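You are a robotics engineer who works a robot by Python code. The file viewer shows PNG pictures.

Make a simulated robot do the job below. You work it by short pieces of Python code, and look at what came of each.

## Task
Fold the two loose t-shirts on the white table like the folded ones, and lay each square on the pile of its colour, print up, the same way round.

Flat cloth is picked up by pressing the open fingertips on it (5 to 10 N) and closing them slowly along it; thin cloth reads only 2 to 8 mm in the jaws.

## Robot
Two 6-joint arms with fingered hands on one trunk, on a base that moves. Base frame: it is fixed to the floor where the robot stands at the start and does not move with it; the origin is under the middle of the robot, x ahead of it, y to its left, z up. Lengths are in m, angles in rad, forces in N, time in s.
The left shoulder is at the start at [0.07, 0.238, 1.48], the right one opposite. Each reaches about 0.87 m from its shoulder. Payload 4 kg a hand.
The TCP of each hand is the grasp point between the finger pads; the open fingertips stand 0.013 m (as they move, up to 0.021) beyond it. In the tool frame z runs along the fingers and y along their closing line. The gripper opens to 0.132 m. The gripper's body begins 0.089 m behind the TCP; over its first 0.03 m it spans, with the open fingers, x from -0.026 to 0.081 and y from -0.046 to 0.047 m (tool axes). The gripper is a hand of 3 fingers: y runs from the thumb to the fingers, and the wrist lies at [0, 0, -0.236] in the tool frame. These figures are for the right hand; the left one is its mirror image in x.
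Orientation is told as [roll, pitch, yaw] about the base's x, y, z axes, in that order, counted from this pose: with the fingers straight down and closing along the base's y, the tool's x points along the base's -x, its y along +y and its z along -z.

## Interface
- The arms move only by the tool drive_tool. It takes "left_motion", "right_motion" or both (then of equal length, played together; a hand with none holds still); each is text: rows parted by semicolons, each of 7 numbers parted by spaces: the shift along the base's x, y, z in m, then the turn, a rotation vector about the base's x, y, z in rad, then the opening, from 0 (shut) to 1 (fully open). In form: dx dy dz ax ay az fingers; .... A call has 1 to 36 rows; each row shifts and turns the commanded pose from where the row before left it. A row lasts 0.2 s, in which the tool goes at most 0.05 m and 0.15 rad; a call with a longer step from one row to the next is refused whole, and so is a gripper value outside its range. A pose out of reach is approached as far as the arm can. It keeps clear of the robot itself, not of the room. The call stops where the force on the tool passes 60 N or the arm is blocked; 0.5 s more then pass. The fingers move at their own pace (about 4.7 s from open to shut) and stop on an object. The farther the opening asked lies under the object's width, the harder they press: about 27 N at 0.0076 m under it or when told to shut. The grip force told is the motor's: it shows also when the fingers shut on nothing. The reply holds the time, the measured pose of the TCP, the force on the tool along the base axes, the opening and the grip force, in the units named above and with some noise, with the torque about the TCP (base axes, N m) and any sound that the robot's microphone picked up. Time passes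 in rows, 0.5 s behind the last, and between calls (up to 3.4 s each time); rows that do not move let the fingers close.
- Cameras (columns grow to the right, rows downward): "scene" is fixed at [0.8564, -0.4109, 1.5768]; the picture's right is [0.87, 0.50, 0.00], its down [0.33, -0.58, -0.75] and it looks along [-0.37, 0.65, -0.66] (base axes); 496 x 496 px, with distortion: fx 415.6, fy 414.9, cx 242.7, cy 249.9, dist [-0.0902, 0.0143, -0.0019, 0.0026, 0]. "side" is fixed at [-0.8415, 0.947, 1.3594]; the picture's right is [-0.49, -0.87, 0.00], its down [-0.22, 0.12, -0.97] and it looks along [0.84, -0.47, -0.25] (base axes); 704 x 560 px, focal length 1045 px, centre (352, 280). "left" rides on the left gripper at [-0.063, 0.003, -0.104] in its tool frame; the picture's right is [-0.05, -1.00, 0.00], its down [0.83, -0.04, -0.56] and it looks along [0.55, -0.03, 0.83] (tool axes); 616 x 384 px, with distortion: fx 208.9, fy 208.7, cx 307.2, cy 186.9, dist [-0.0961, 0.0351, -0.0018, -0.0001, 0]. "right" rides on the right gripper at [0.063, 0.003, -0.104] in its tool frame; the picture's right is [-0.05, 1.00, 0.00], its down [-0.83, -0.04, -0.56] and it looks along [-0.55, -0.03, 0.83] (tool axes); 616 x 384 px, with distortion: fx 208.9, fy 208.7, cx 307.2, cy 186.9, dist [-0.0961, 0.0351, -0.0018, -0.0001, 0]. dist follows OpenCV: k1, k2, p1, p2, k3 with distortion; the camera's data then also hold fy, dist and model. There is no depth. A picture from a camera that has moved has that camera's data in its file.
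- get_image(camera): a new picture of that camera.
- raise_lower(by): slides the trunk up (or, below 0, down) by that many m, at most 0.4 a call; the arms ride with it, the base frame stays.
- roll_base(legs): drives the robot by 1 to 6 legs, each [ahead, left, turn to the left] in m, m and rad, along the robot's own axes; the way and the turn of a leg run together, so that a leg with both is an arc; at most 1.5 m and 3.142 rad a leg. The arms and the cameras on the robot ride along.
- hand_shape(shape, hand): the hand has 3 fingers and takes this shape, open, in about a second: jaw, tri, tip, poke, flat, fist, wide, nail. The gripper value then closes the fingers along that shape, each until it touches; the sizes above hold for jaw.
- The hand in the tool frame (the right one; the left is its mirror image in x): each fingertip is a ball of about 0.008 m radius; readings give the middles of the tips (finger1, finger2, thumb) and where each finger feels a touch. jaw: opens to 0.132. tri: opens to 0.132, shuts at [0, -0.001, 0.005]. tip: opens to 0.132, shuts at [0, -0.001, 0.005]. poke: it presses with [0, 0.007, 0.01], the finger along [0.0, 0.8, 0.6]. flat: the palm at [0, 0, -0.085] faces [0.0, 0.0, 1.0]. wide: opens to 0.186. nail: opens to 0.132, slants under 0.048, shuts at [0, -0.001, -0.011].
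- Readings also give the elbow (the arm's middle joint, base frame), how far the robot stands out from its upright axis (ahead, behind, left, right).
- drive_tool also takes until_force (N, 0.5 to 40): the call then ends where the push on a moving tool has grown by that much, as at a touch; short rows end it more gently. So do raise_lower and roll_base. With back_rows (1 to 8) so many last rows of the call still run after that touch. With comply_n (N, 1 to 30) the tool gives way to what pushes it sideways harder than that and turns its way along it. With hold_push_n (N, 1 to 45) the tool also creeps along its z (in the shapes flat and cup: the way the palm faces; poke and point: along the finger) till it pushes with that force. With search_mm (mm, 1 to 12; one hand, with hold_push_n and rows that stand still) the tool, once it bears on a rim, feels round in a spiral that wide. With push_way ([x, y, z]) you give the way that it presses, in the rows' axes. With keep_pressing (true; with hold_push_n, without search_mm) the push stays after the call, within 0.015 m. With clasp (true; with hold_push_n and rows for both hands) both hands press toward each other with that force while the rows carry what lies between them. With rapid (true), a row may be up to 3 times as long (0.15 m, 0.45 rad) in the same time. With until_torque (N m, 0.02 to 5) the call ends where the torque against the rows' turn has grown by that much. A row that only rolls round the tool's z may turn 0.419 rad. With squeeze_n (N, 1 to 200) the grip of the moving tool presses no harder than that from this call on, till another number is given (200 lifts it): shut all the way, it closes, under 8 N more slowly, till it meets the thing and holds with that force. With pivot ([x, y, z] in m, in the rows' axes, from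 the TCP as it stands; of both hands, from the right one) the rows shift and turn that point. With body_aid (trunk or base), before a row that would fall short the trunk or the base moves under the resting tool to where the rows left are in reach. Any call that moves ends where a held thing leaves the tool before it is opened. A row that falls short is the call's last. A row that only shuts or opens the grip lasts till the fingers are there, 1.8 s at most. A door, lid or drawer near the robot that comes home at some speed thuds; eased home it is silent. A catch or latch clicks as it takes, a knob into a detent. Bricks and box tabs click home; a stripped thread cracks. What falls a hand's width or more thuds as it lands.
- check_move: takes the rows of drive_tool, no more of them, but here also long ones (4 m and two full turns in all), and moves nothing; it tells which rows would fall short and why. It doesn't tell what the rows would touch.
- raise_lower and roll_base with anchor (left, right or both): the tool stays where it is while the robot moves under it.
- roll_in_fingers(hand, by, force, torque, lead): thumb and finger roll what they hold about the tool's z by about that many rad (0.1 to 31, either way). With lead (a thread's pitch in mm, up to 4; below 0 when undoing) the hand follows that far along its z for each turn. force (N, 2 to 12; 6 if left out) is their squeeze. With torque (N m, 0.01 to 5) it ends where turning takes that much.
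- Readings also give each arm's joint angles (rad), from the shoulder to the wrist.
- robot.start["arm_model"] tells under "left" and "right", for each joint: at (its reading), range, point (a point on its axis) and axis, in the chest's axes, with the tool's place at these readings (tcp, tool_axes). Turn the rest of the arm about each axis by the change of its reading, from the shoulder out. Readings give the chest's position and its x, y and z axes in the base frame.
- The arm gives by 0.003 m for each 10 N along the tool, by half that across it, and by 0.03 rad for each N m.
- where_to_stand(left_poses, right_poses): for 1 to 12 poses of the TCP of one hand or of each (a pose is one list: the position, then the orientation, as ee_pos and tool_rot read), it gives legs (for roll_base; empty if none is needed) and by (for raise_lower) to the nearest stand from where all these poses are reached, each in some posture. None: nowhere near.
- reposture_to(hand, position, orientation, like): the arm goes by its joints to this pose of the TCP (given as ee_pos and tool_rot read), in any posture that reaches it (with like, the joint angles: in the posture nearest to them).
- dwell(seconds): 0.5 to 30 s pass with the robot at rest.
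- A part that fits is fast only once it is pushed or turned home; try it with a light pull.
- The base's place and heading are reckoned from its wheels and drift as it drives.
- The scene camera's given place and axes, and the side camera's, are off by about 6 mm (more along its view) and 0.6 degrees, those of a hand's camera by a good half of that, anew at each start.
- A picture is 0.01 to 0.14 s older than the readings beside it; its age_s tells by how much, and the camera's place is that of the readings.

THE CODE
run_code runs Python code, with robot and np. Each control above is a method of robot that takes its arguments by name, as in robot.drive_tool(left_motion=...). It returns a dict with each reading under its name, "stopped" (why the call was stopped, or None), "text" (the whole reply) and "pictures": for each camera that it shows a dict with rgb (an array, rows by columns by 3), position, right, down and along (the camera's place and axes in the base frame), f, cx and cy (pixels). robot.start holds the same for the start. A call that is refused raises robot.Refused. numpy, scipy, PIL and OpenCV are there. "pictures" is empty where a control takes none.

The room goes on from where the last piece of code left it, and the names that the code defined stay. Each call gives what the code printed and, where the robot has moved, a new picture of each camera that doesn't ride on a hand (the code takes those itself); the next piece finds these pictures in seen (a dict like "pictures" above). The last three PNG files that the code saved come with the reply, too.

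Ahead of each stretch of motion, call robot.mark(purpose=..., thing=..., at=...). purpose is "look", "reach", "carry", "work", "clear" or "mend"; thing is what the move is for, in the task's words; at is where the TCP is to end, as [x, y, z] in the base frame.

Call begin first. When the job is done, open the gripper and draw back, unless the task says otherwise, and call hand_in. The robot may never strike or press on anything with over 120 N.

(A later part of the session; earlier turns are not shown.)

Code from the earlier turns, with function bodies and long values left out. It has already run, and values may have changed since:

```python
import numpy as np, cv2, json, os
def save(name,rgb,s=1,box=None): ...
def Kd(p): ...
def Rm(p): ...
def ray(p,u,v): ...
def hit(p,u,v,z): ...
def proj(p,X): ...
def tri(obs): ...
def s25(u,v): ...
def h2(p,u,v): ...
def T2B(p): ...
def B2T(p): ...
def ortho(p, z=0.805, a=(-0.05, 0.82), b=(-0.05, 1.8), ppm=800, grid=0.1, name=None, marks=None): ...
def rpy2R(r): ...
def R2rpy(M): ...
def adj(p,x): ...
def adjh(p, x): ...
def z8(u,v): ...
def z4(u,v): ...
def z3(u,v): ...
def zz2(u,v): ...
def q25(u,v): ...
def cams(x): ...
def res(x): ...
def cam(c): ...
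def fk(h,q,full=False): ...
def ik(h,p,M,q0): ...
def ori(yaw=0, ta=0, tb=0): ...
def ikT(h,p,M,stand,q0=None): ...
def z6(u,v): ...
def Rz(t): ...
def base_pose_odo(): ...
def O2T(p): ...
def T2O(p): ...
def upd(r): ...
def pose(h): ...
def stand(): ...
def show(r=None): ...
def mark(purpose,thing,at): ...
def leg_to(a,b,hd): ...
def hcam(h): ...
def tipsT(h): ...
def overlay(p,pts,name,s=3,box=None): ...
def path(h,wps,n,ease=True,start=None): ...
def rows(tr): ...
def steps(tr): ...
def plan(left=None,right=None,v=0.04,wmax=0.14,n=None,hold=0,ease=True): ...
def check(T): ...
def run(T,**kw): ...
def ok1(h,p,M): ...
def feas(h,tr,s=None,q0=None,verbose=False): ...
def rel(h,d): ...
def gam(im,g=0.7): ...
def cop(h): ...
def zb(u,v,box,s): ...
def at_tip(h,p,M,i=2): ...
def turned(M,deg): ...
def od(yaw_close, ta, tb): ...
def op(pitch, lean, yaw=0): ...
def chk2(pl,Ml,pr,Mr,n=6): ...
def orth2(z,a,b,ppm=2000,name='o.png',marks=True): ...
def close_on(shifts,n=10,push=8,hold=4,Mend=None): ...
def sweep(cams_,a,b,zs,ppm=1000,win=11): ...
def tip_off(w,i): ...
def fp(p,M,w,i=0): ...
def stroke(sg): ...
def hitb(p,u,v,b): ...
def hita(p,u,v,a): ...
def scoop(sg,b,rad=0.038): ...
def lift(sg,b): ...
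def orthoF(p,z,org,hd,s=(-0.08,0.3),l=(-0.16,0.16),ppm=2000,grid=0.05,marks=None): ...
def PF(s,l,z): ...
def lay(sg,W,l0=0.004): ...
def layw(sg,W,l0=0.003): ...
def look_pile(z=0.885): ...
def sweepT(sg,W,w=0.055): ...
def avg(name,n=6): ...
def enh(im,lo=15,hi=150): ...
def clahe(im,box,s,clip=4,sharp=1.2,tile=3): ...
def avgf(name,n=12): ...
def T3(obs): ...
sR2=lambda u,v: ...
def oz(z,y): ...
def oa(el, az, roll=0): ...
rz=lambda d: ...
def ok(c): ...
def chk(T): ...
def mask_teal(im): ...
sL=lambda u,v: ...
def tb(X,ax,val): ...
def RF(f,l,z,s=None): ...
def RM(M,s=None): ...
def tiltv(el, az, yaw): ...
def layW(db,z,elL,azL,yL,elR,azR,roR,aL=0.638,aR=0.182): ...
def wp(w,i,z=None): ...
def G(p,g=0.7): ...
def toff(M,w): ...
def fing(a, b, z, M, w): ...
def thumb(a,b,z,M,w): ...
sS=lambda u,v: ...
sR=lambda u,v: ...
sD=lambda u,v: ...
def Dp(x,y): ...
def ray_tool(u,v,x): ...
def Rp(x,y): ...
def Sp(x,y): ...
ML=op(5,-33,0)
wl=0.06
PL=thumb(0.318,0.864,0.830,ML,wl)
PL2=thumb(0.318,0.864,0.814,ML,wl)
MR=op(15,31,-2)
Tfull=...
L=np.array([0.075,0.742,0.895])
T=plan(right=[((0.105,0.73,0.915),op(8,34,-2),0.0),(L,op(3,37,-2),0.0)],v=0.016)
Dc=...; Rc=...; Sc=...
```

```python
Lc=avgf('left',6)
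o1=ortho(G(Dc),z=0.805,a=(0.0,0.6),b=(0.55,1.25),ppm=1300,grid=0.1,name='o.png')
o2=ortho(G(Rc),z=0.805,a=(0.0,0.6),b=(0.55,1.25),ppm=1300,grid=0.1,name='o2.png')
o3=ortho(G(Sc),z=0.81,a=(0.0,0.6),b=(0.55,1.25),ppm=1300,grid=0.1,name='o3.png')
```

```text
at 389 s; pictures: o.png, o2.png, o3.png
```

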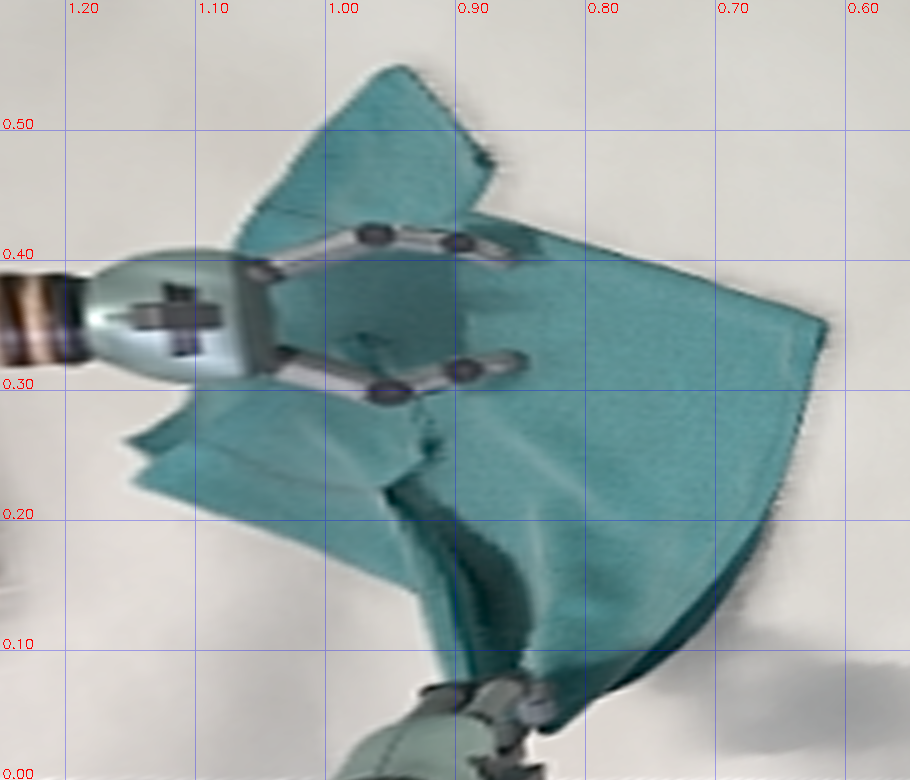

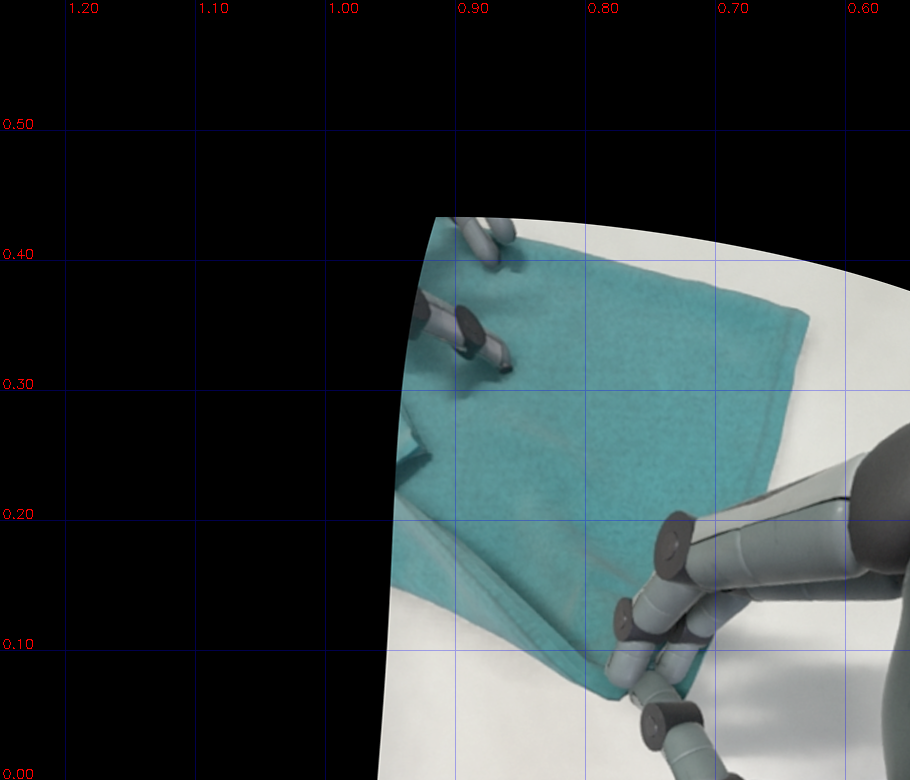

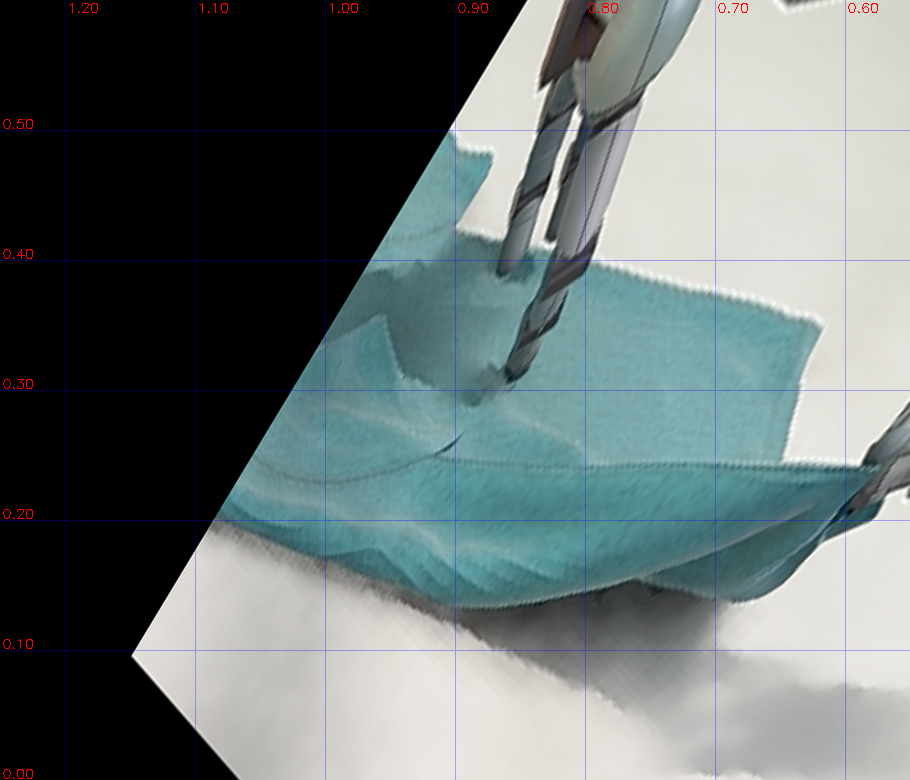

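```python
E=np.array([0.152,0.709,0.828])
mark('work','teal t-shirt: fold the near side in',E)
T=plan(right=[((0.066,0.737,0.868),op(3,37,-3),0.0),((0.097,0.728,0.858),op(-2,33,-6),0.0),((0.13,0.716,0.846),op(-8,29,-9),0.0),(E,op(-12,27,-12),0.0)],v=0.016)
if chk(T):
    r=run(T)
    Rc=avgf('right',8);Sc=avgf('side',8);Dc=avgf('scene',8)
    save('r.png',G(Rc)['rgb'],2,(130,0,580,350))
    save('s.png',G(Sc)['rgb'],3,(0,310,380,520))
    o1=ortho(G(Dc),z=0.812,a=(0.0,0.6),b=(0.55,1.25),ppm=1300,grid=0.1,name='o.png')
```

```text
12 rows: every row is in reach
right fingertips at the last pose, as now bent (base frame): [[0.377, 0.398, 0.829], [0.378, 0.377, 0.818], [0.369, 0.386, 0.827]]
left [0.357 0.866 0.818] rpy [  6. -33. -93.] w 0.0595 gf 0.0 F [-0.564 -1.285 -0.1  ]
right [0.152 0.709 0.827] rpy [ -13.   27. -108.] w 0.0016 gf 27.3 F [-1.043  0.053  0.   ]
stand [-0.214  0.837  0.11   1.35 ] t 392.1
at 392 s; pictures: scene, side, r.png, s.png, o.png
```

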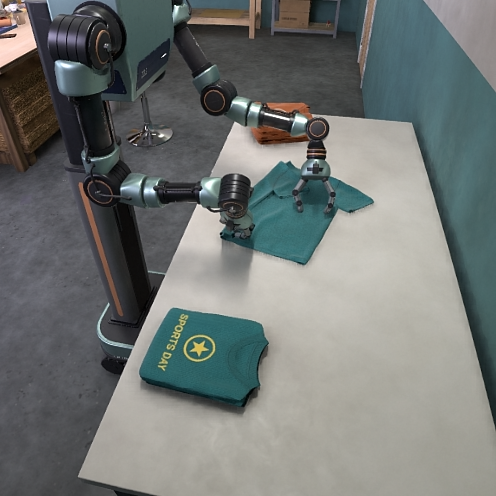

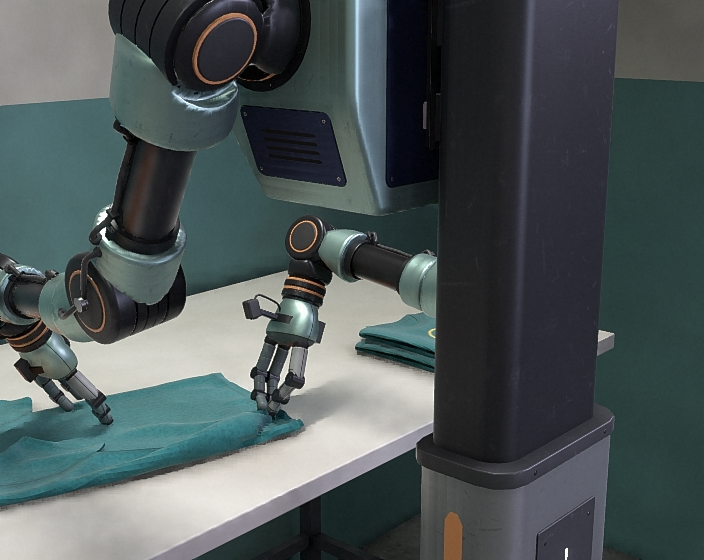

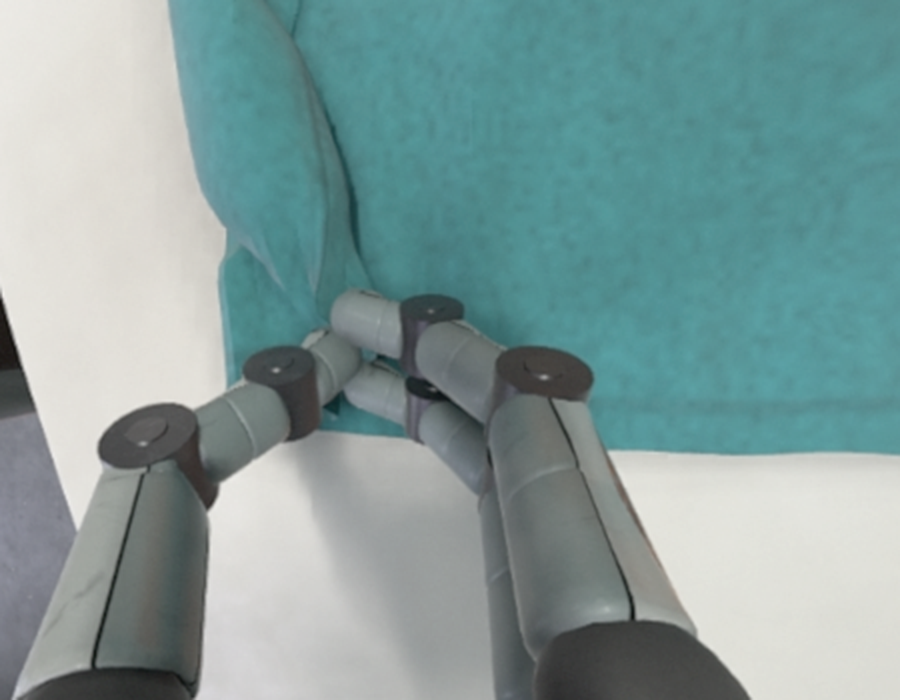

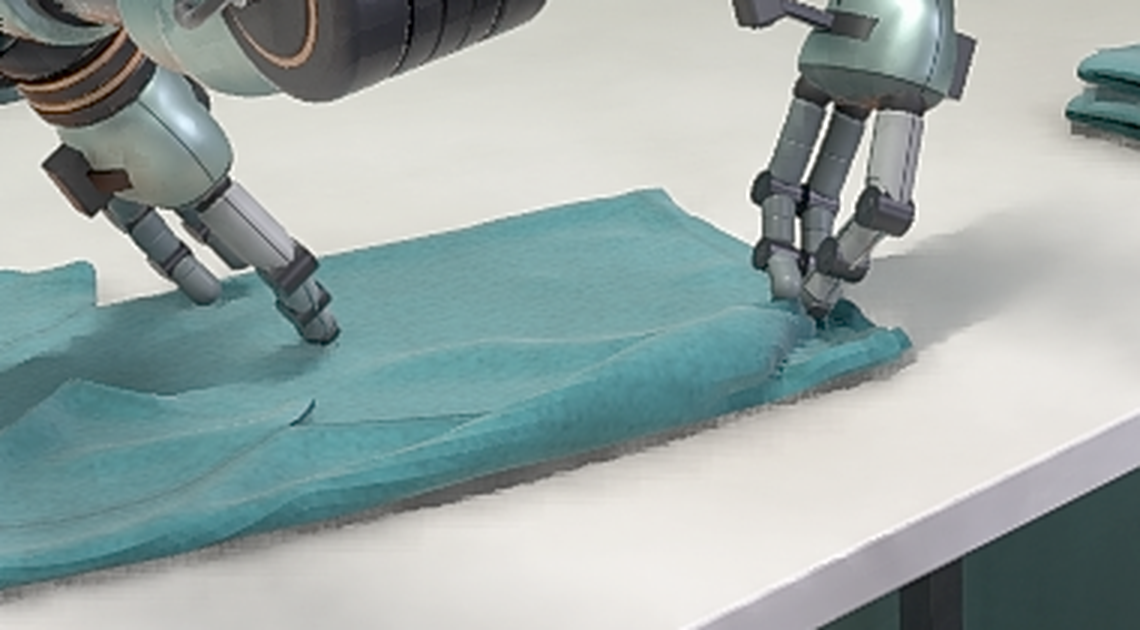

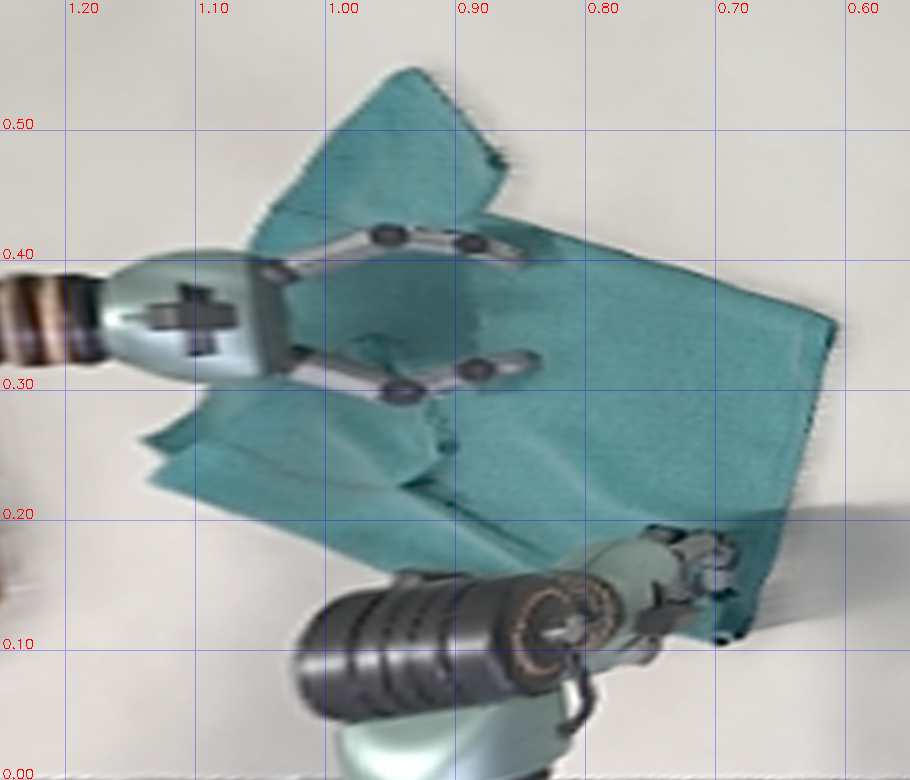

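```python
Rc=avgf('right',16);Sc=avgf('side',16)
o2=ortho(G(Rc),z=0.812,a=(0.05,0.40),b=(0.6,0.95),ppm=2600,grid=0.05,name='o2.png')
save('r.png',clahe(Rc['f32'],(190,0,400,240),4,clip=4))
save('s.png',clahe(Sc['f32'],(80,380,320,490),5,clip=4))
```

```text
at 392 s; pictures: o2.png, r.png, s.png
```

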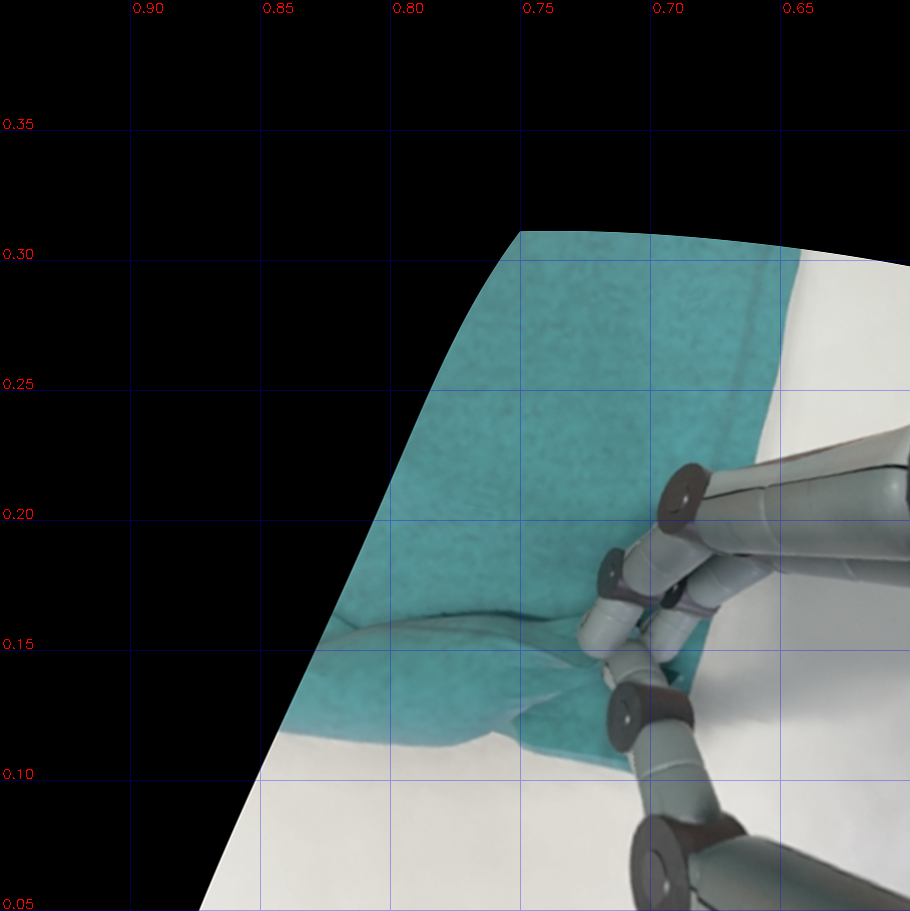

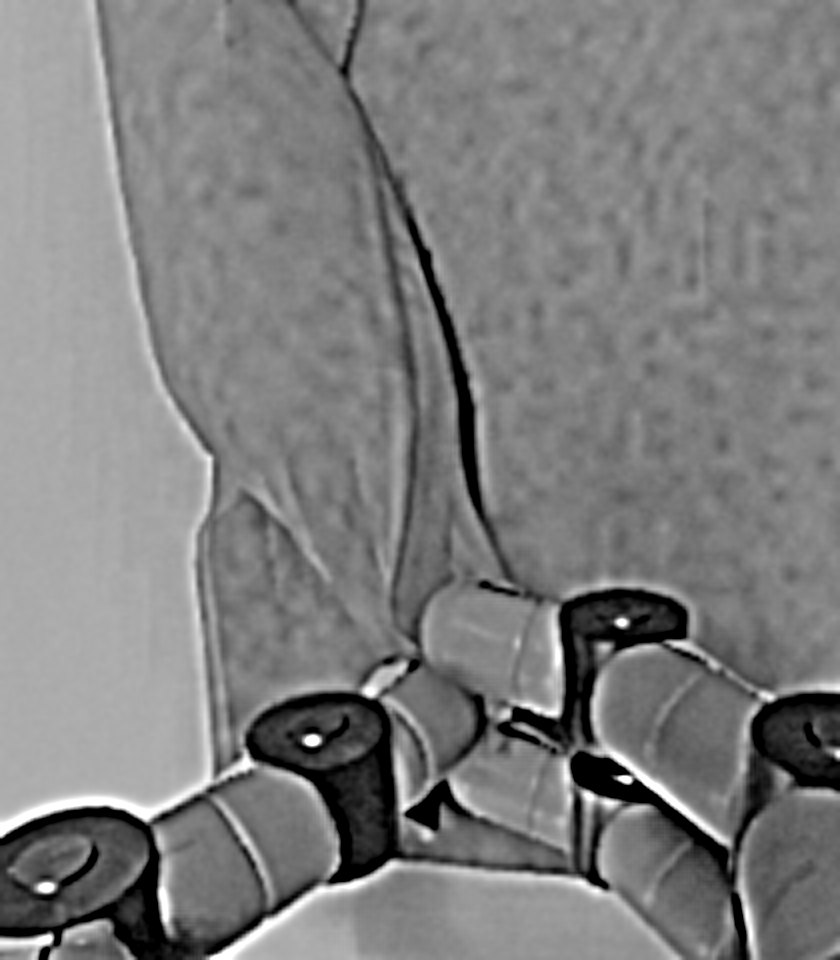

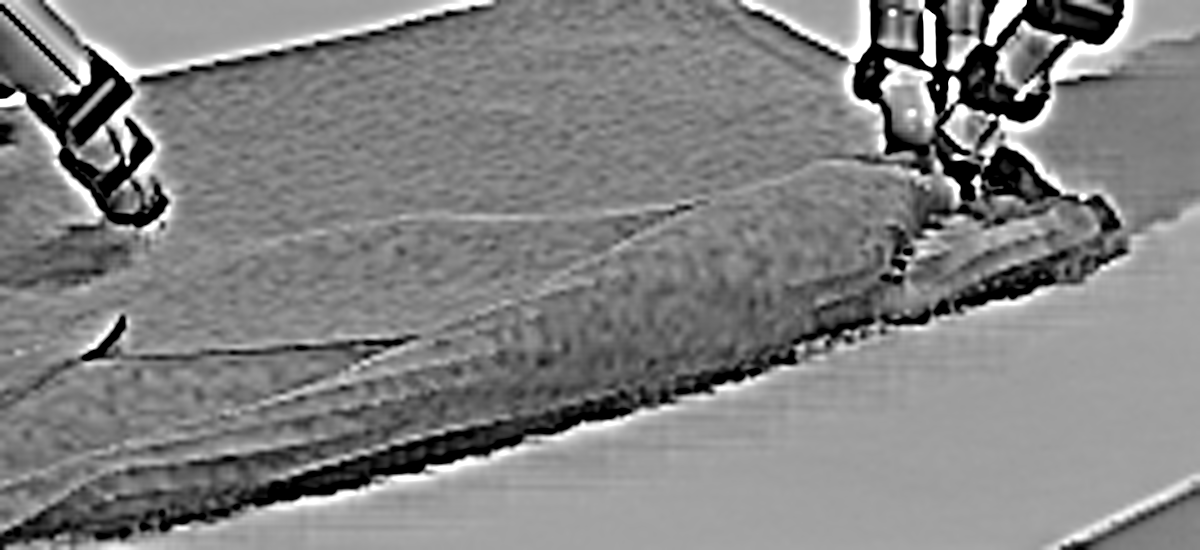

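```python
E=np.array([0.151,0.691,0.833])
mark('work','teal t-shirt: fold the near side in',E)
T=plan(right=[((0.152,0.70,0.838),op(-12,25,-12),0.0),(E,op(-12,23,-12),0.0)],n=4)
if chk(T):
    r=run(T)
    Rc=avgf('right',12);Sc=avgf('side',12);Dc=avgf('scene',8)
    o2=ortho(G(Rc),z=0.812,a=(0.05,0.40),b=(0.6,0.95),ppm=2600,grid=0.05,name='o2.png')
    save('s.png',G(Sc)['rgb'],3,(0,310,380,520))
    o1=ortho(G(Dc),z=0.812,a=(0.0,0.6),b=(0.55,1.25),ppm=1300,grid=0.1,name='o.png')
```

```text
4 rows: every row is in reach
right fingertips at the last pose, as now bent (base frame): [[0.381, 0.381, 0.834], [0.383, 0.359, 0.825], [0.373, 0.368, 0.832]]
left [0.357 0.866 0.818] rpy [  6. -33. -93.] w 0.0595 gf 0.1 F [-0.564 -1.285 -0.2  ]
right [0.151 0.691 0.833] rpy [ -13.   23. -107.] w 0.0016 gf 26.5 F [-0.821  0.08  -0.4  ]
stand [-0.214  0.837  0.11   1.35 ] t 393.3
at 393 s; pictures: scene, side, o2.png, s.png, o.png
```

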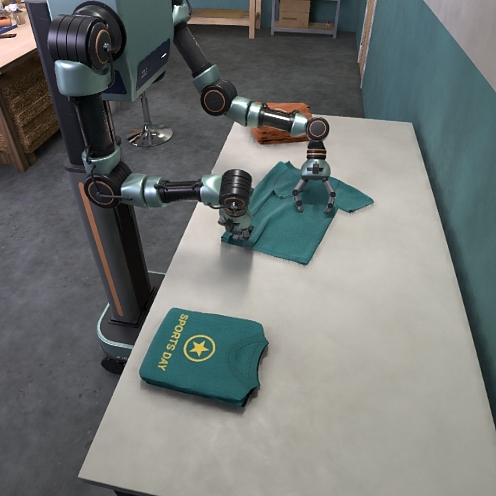

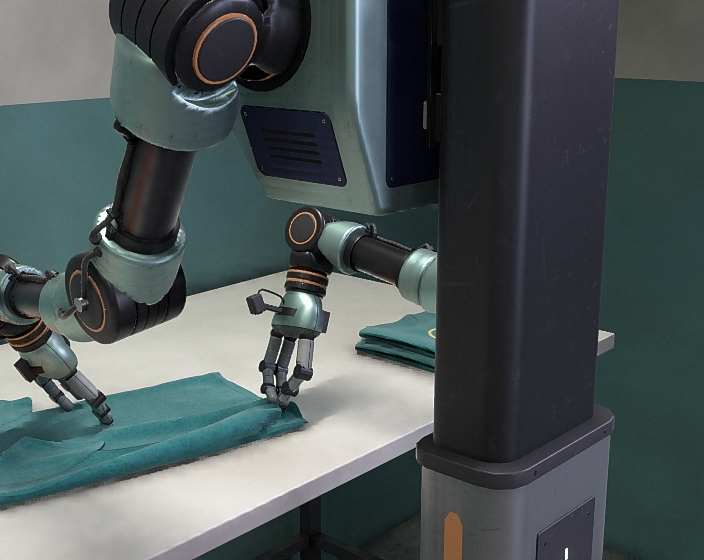

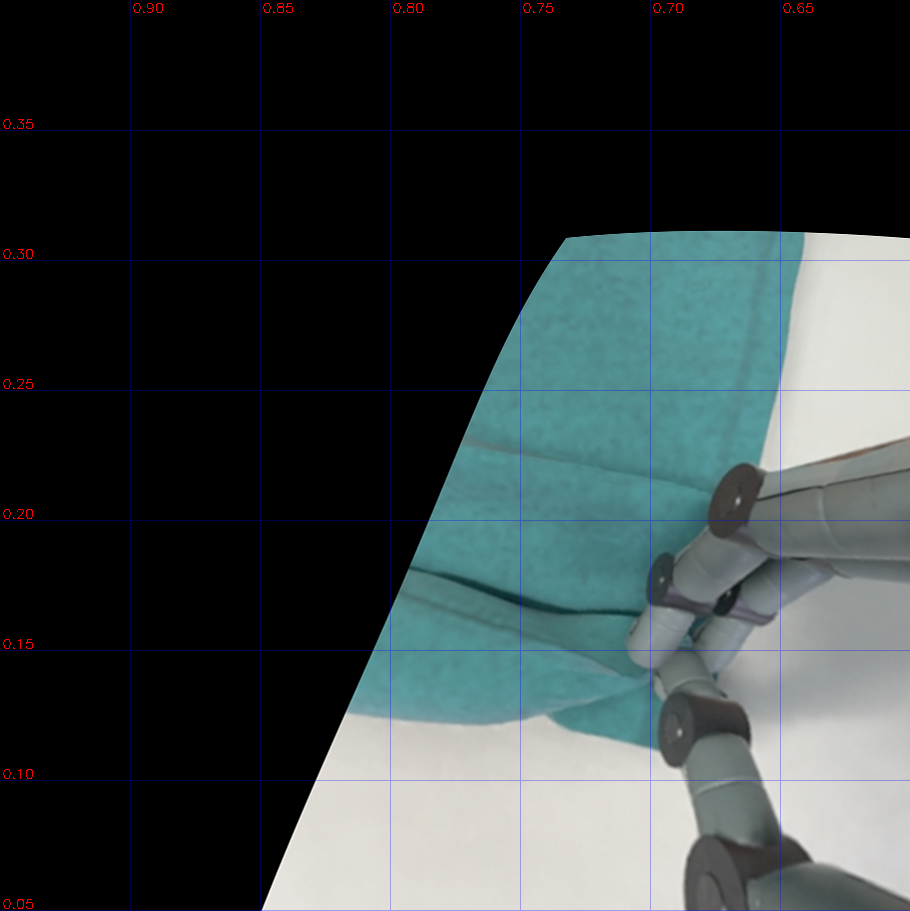

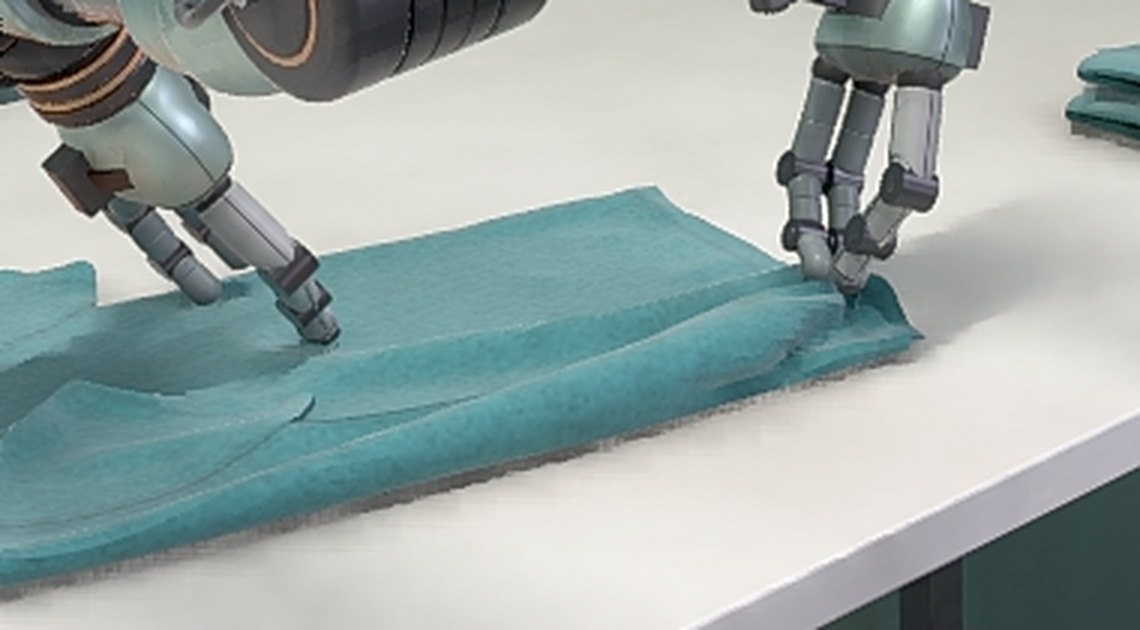

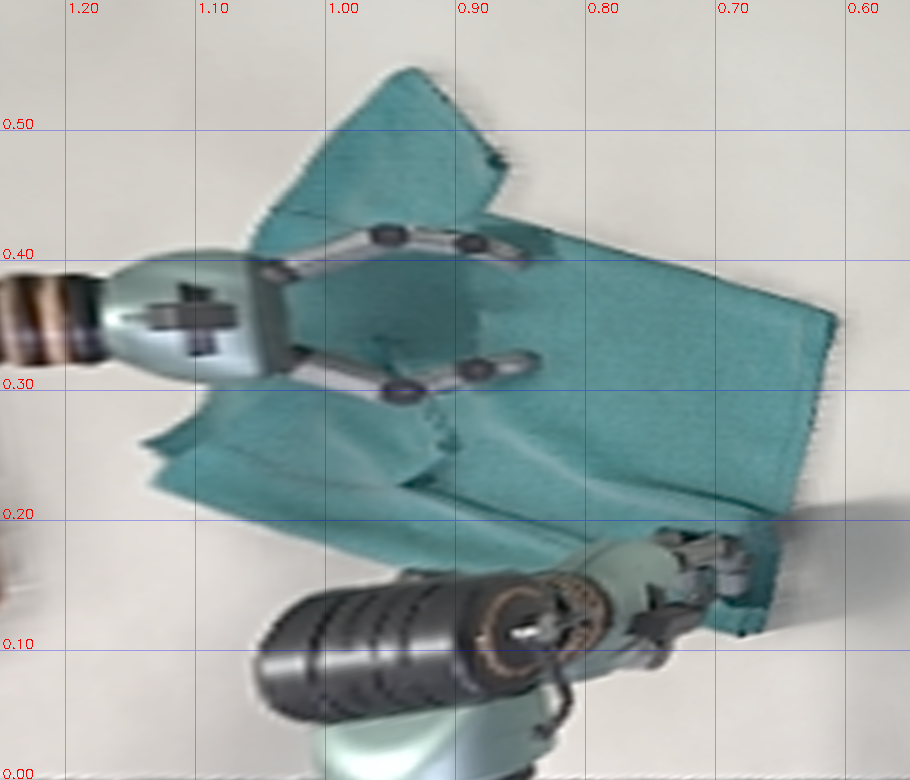

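```python
Mr=op(-10,24,-12)
E1=np.array([0.151,0.692,0.8205]);E2=np.array([0.143,0.703,0.8205])
print(E1+toff(Mr,-0.006))
mark('work','teal t-shirt: fold the near side in',E2)
T=plan(right=[(E1,Mr,0.0,2),(E2,Mr,0.0,3)],n=5,ease=False)
if chk(T):
    r=run(T)
    Rc=avgf('right',12);Sc=avgf('side',12);Dc=avgf('scene',8)
    o2=ortho(G(Rc),z=0.812,a=(0.05,0.40),b=(0.6,0.95),ppm=2600,grid=0.05,name='o2.png')
    save('s.png',G(Sc)['rgb'],3,(0,310,380,520))
    o1=ortho(G(Dc),z=0.812,a=(0.0,0.6),b=(0.55,1.25),ppm=1300,grid=0.1,name='o.png')
```

```text
[[0.152 0.683 0.81 ]
 [0.159 0.704 0.82 ]
 [0.145 0.695 0.818]]
5 rows: every row is in reach
right fingertips at the last pose, as now bent (base frame): [[0.37, 0.39, 0.821], [0.372, 0.368, 0.812], [0.362, 0.377, 0.819]]
left [0.357 0.866 0.818] rpy [  6. -33. -93.] w 0.0595 gf 0.1 F [-0.564 -1.285 -0.1  ]
right [0.143 0.704 0.82 ] rpy [ -11.   23. -107.] w 0.0016 gf 26.9 F [-0.699 -0.176  0.6  ]
stand [-0.214  0.837  0.11   1.35 ] t 394.8
at 395 s; pictures: scene, side, o2.png, s.png, o.png
```

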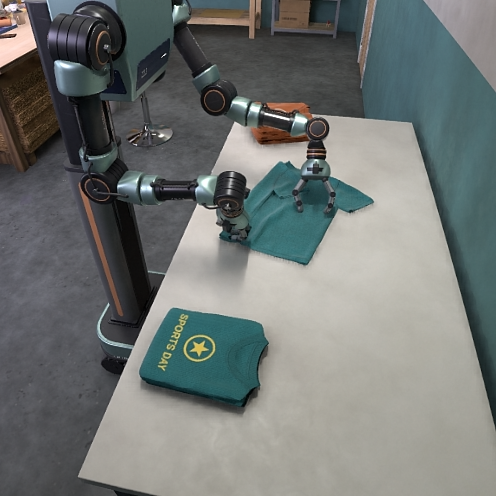

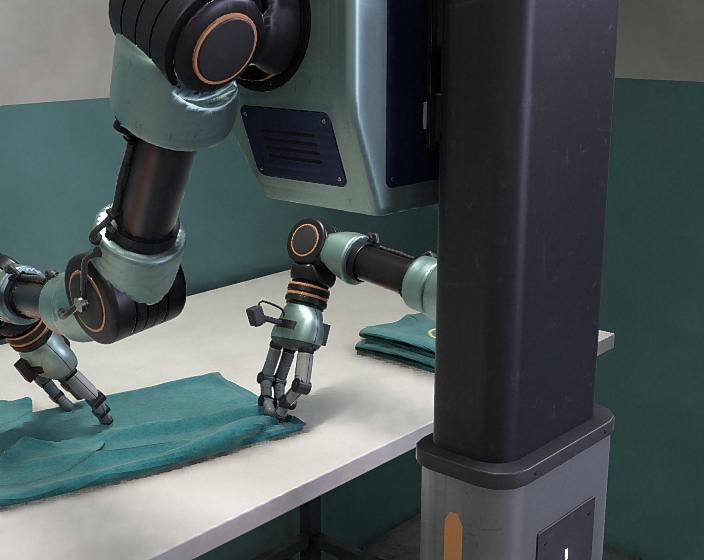

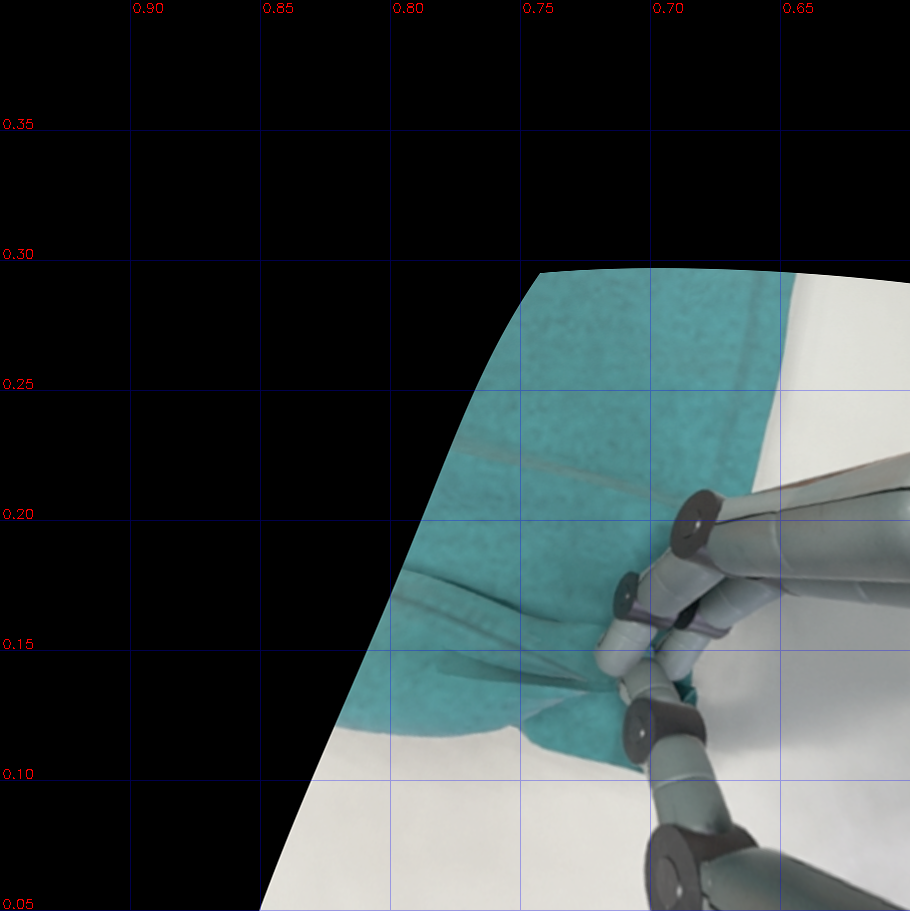

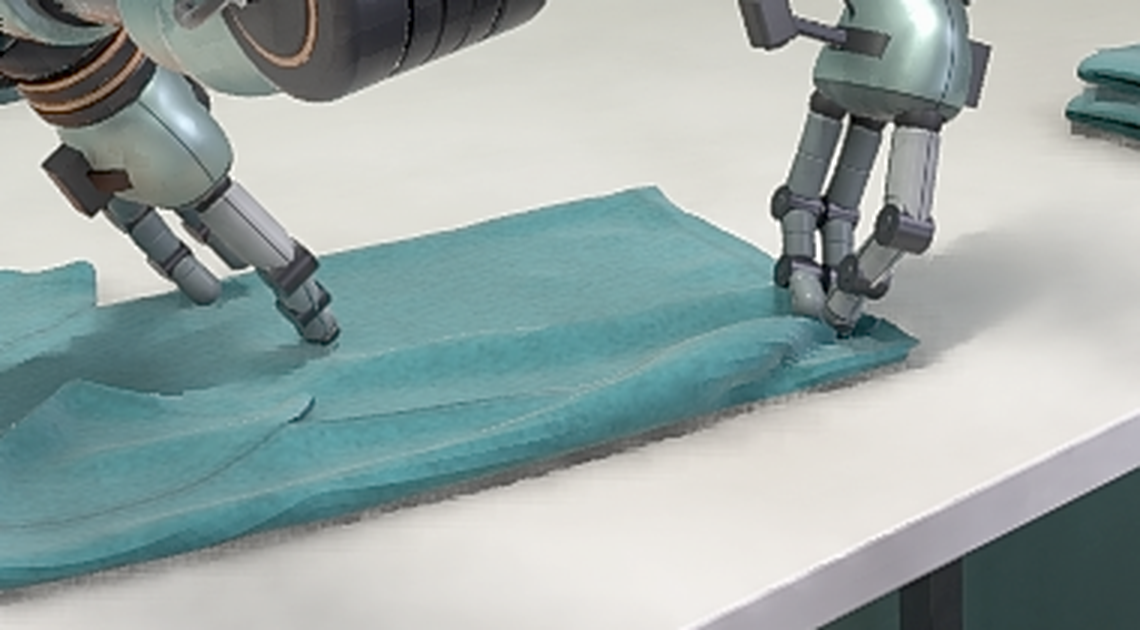

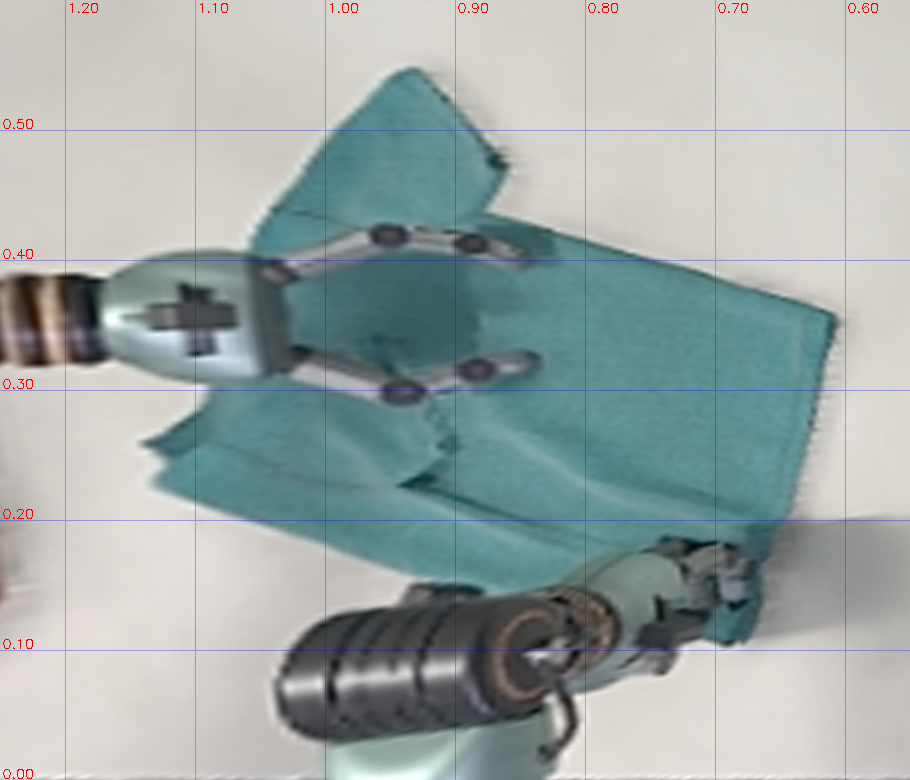

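```python
Mr=op(-10,24,-12)
pr,_=pose('right');pl,_=pose('left')
U=np.array([0.19,0.685,0.90])
mark('clear','teal t-shirt',U)
T=plan(right=[(pr+np.array([0.003,0,0.005]),Mr,0.008,2),(pr+np.array([0.009,-0.002,0.007]),Mr,0.02,2),(pr+np.array([0.016,-0.008,0.03]),op(-6,23,-12),0.028,2),(U,op(0,20,-12),0.033,3)],
       left=[(pl,ML,wl,4),(pl+np.array([0.003,0.008,0.025]),op(5,-31,0),0.05,2),(pl+np.array([0.015,0.05,0.08]),op(5,-22,0),0.04,3)],n=9,ease=False)
if chk(T):
    r=run(T)
    Rc=avgf('right',12);Sc=avgf('side',12);Dc=avgf('scene',8)
    o2=ortho(G(Rc),z=0.812,a=(0.05,0.42),b=(0.58,0.95),ppm=2400,grid=0.05,name='o2.png')
    save('s.png',G(Sc)['rgb'],3,(0,310,380,520))
    o1=ortho(G(Dc),z=0.81,a=(0.0,0.6),b=(0.55,1.25),ppm=1300,grid=0.1,name='o.png')
```

```text
9 rows: every row is in reach
left fingertips at the last pose, as now bent (base frame): [[0.551, 0.654, 0.901], [0.545, 0.676, 0.892], [0.476, 0.64, 0.891]]
right fingertips at the last pose, as now bent (base frame): [[0.42, 0.388, 0.901], [0.424, 0.366, 0.893], [0.413, 0.375, 0.898]]
left [0.372 0.917 0.898] rpy [  5. -22. -92.] w 0.0391 gf 0.1 F [-0.53  -1.191 -0.6  ]
right [0.19  0.685 0.899] rpy [   0.   20. -102.] w 0.0316 gf 0.1 F [-0.632  0.013  0.   ]
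stand [-0.214  0.837  0.11   1.35 ] t 397.6
at 398 s; pictures: scene, side, o2.png, s.png, o.png
```

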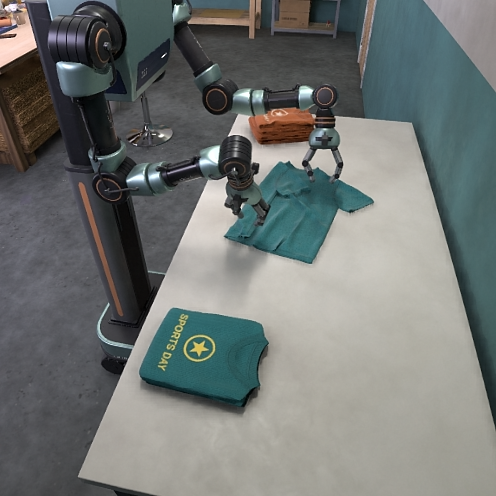

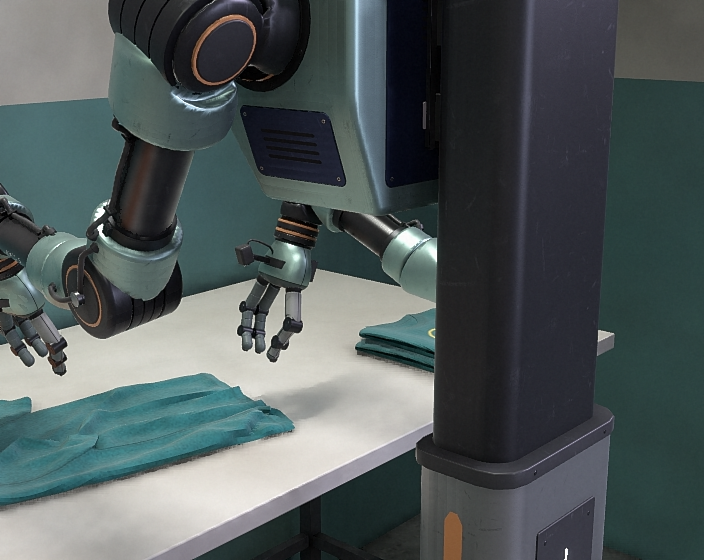

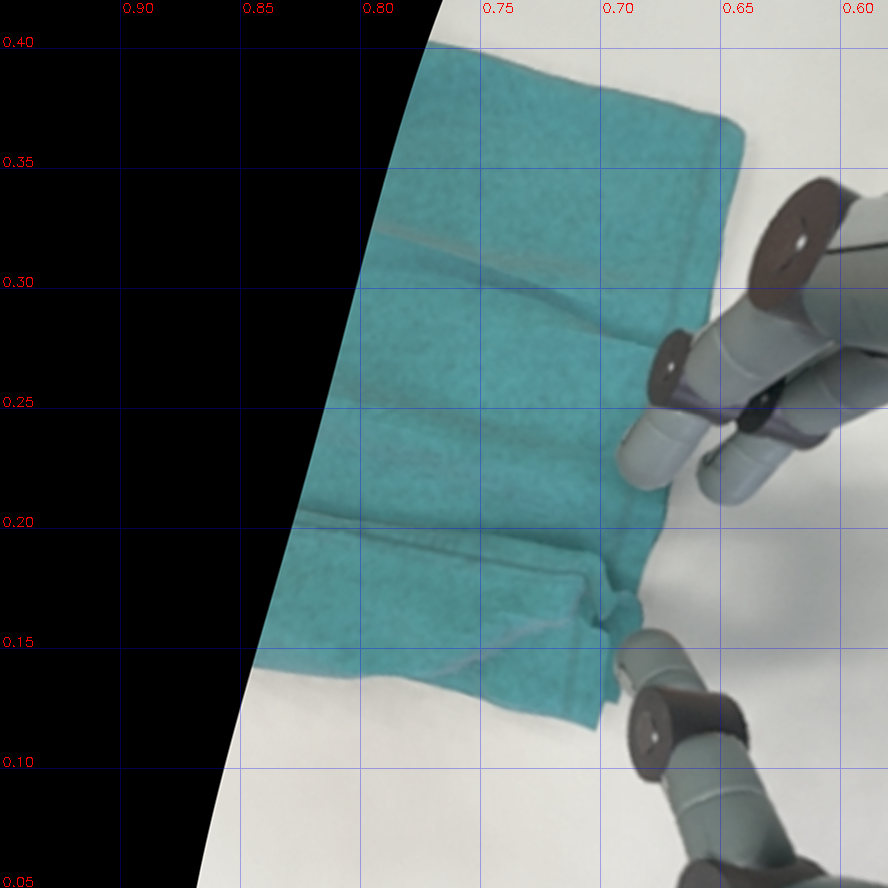

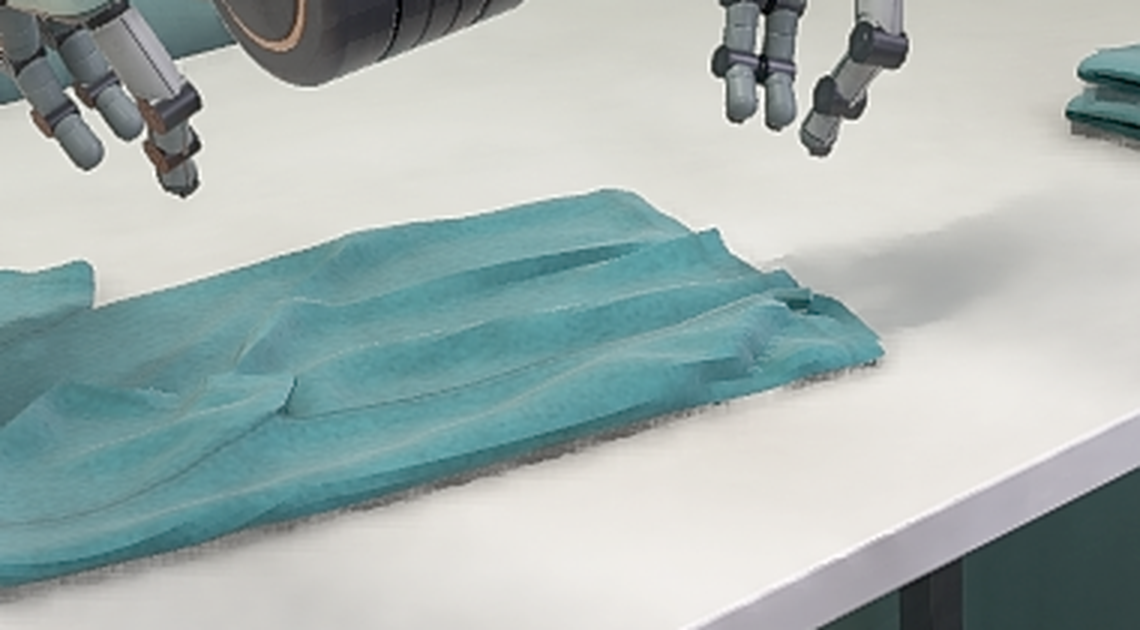

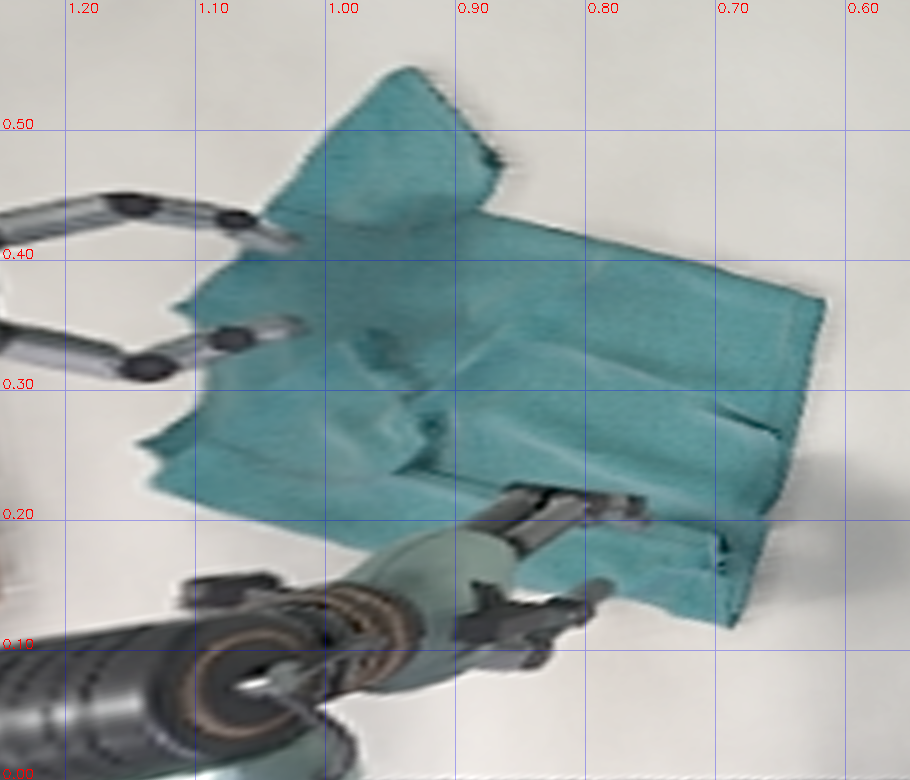

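```python
mark('reach','teal t-shirt: far sleeve and far hem corner',(0.35,0.65,0.82))
r=upd(robot.roll_base(legs=[leg_to(-0.077,0.919,-14)]))
show(r)
Rc=avgf('right',8);Lc=avgf('left',8);Dc=avgf('scene',8)
o2=ortho(G(Rc),z=0.806,a=(0.08,0.48),b=(0.55,0.90),ppm=2200,grid=0.05,name='o2.png')
o3=ortho(G(Lc),z=0.806,a=(0.25,0.62),b=(0.70,1.15),ppm=2200,grid=0.05,name='o3.png')
o1=ortho(G(Dc),z=0.806,a=(0.0,0.6),b=(0.55,1.25),ppm=1300,grid=0.1,name='o.png')
```

```text
left [0.51  0.855 0.898] rpy [   5.  -22. -106.] w 0.0391 gf 0.1 F [-0.739 -0.586 -0.5  ]
right [0.277 0.675 0.9  ] rpy [   0.   20. -116.] w 0.0316 gf 0.1 F [-0.787  0.174 -0.2  ]
stand [ -0.074   0.922 -14.042   1.35 ] t 399.7
at 400 s; pictures: scene, side, o2.png, o3.png, o.png
```

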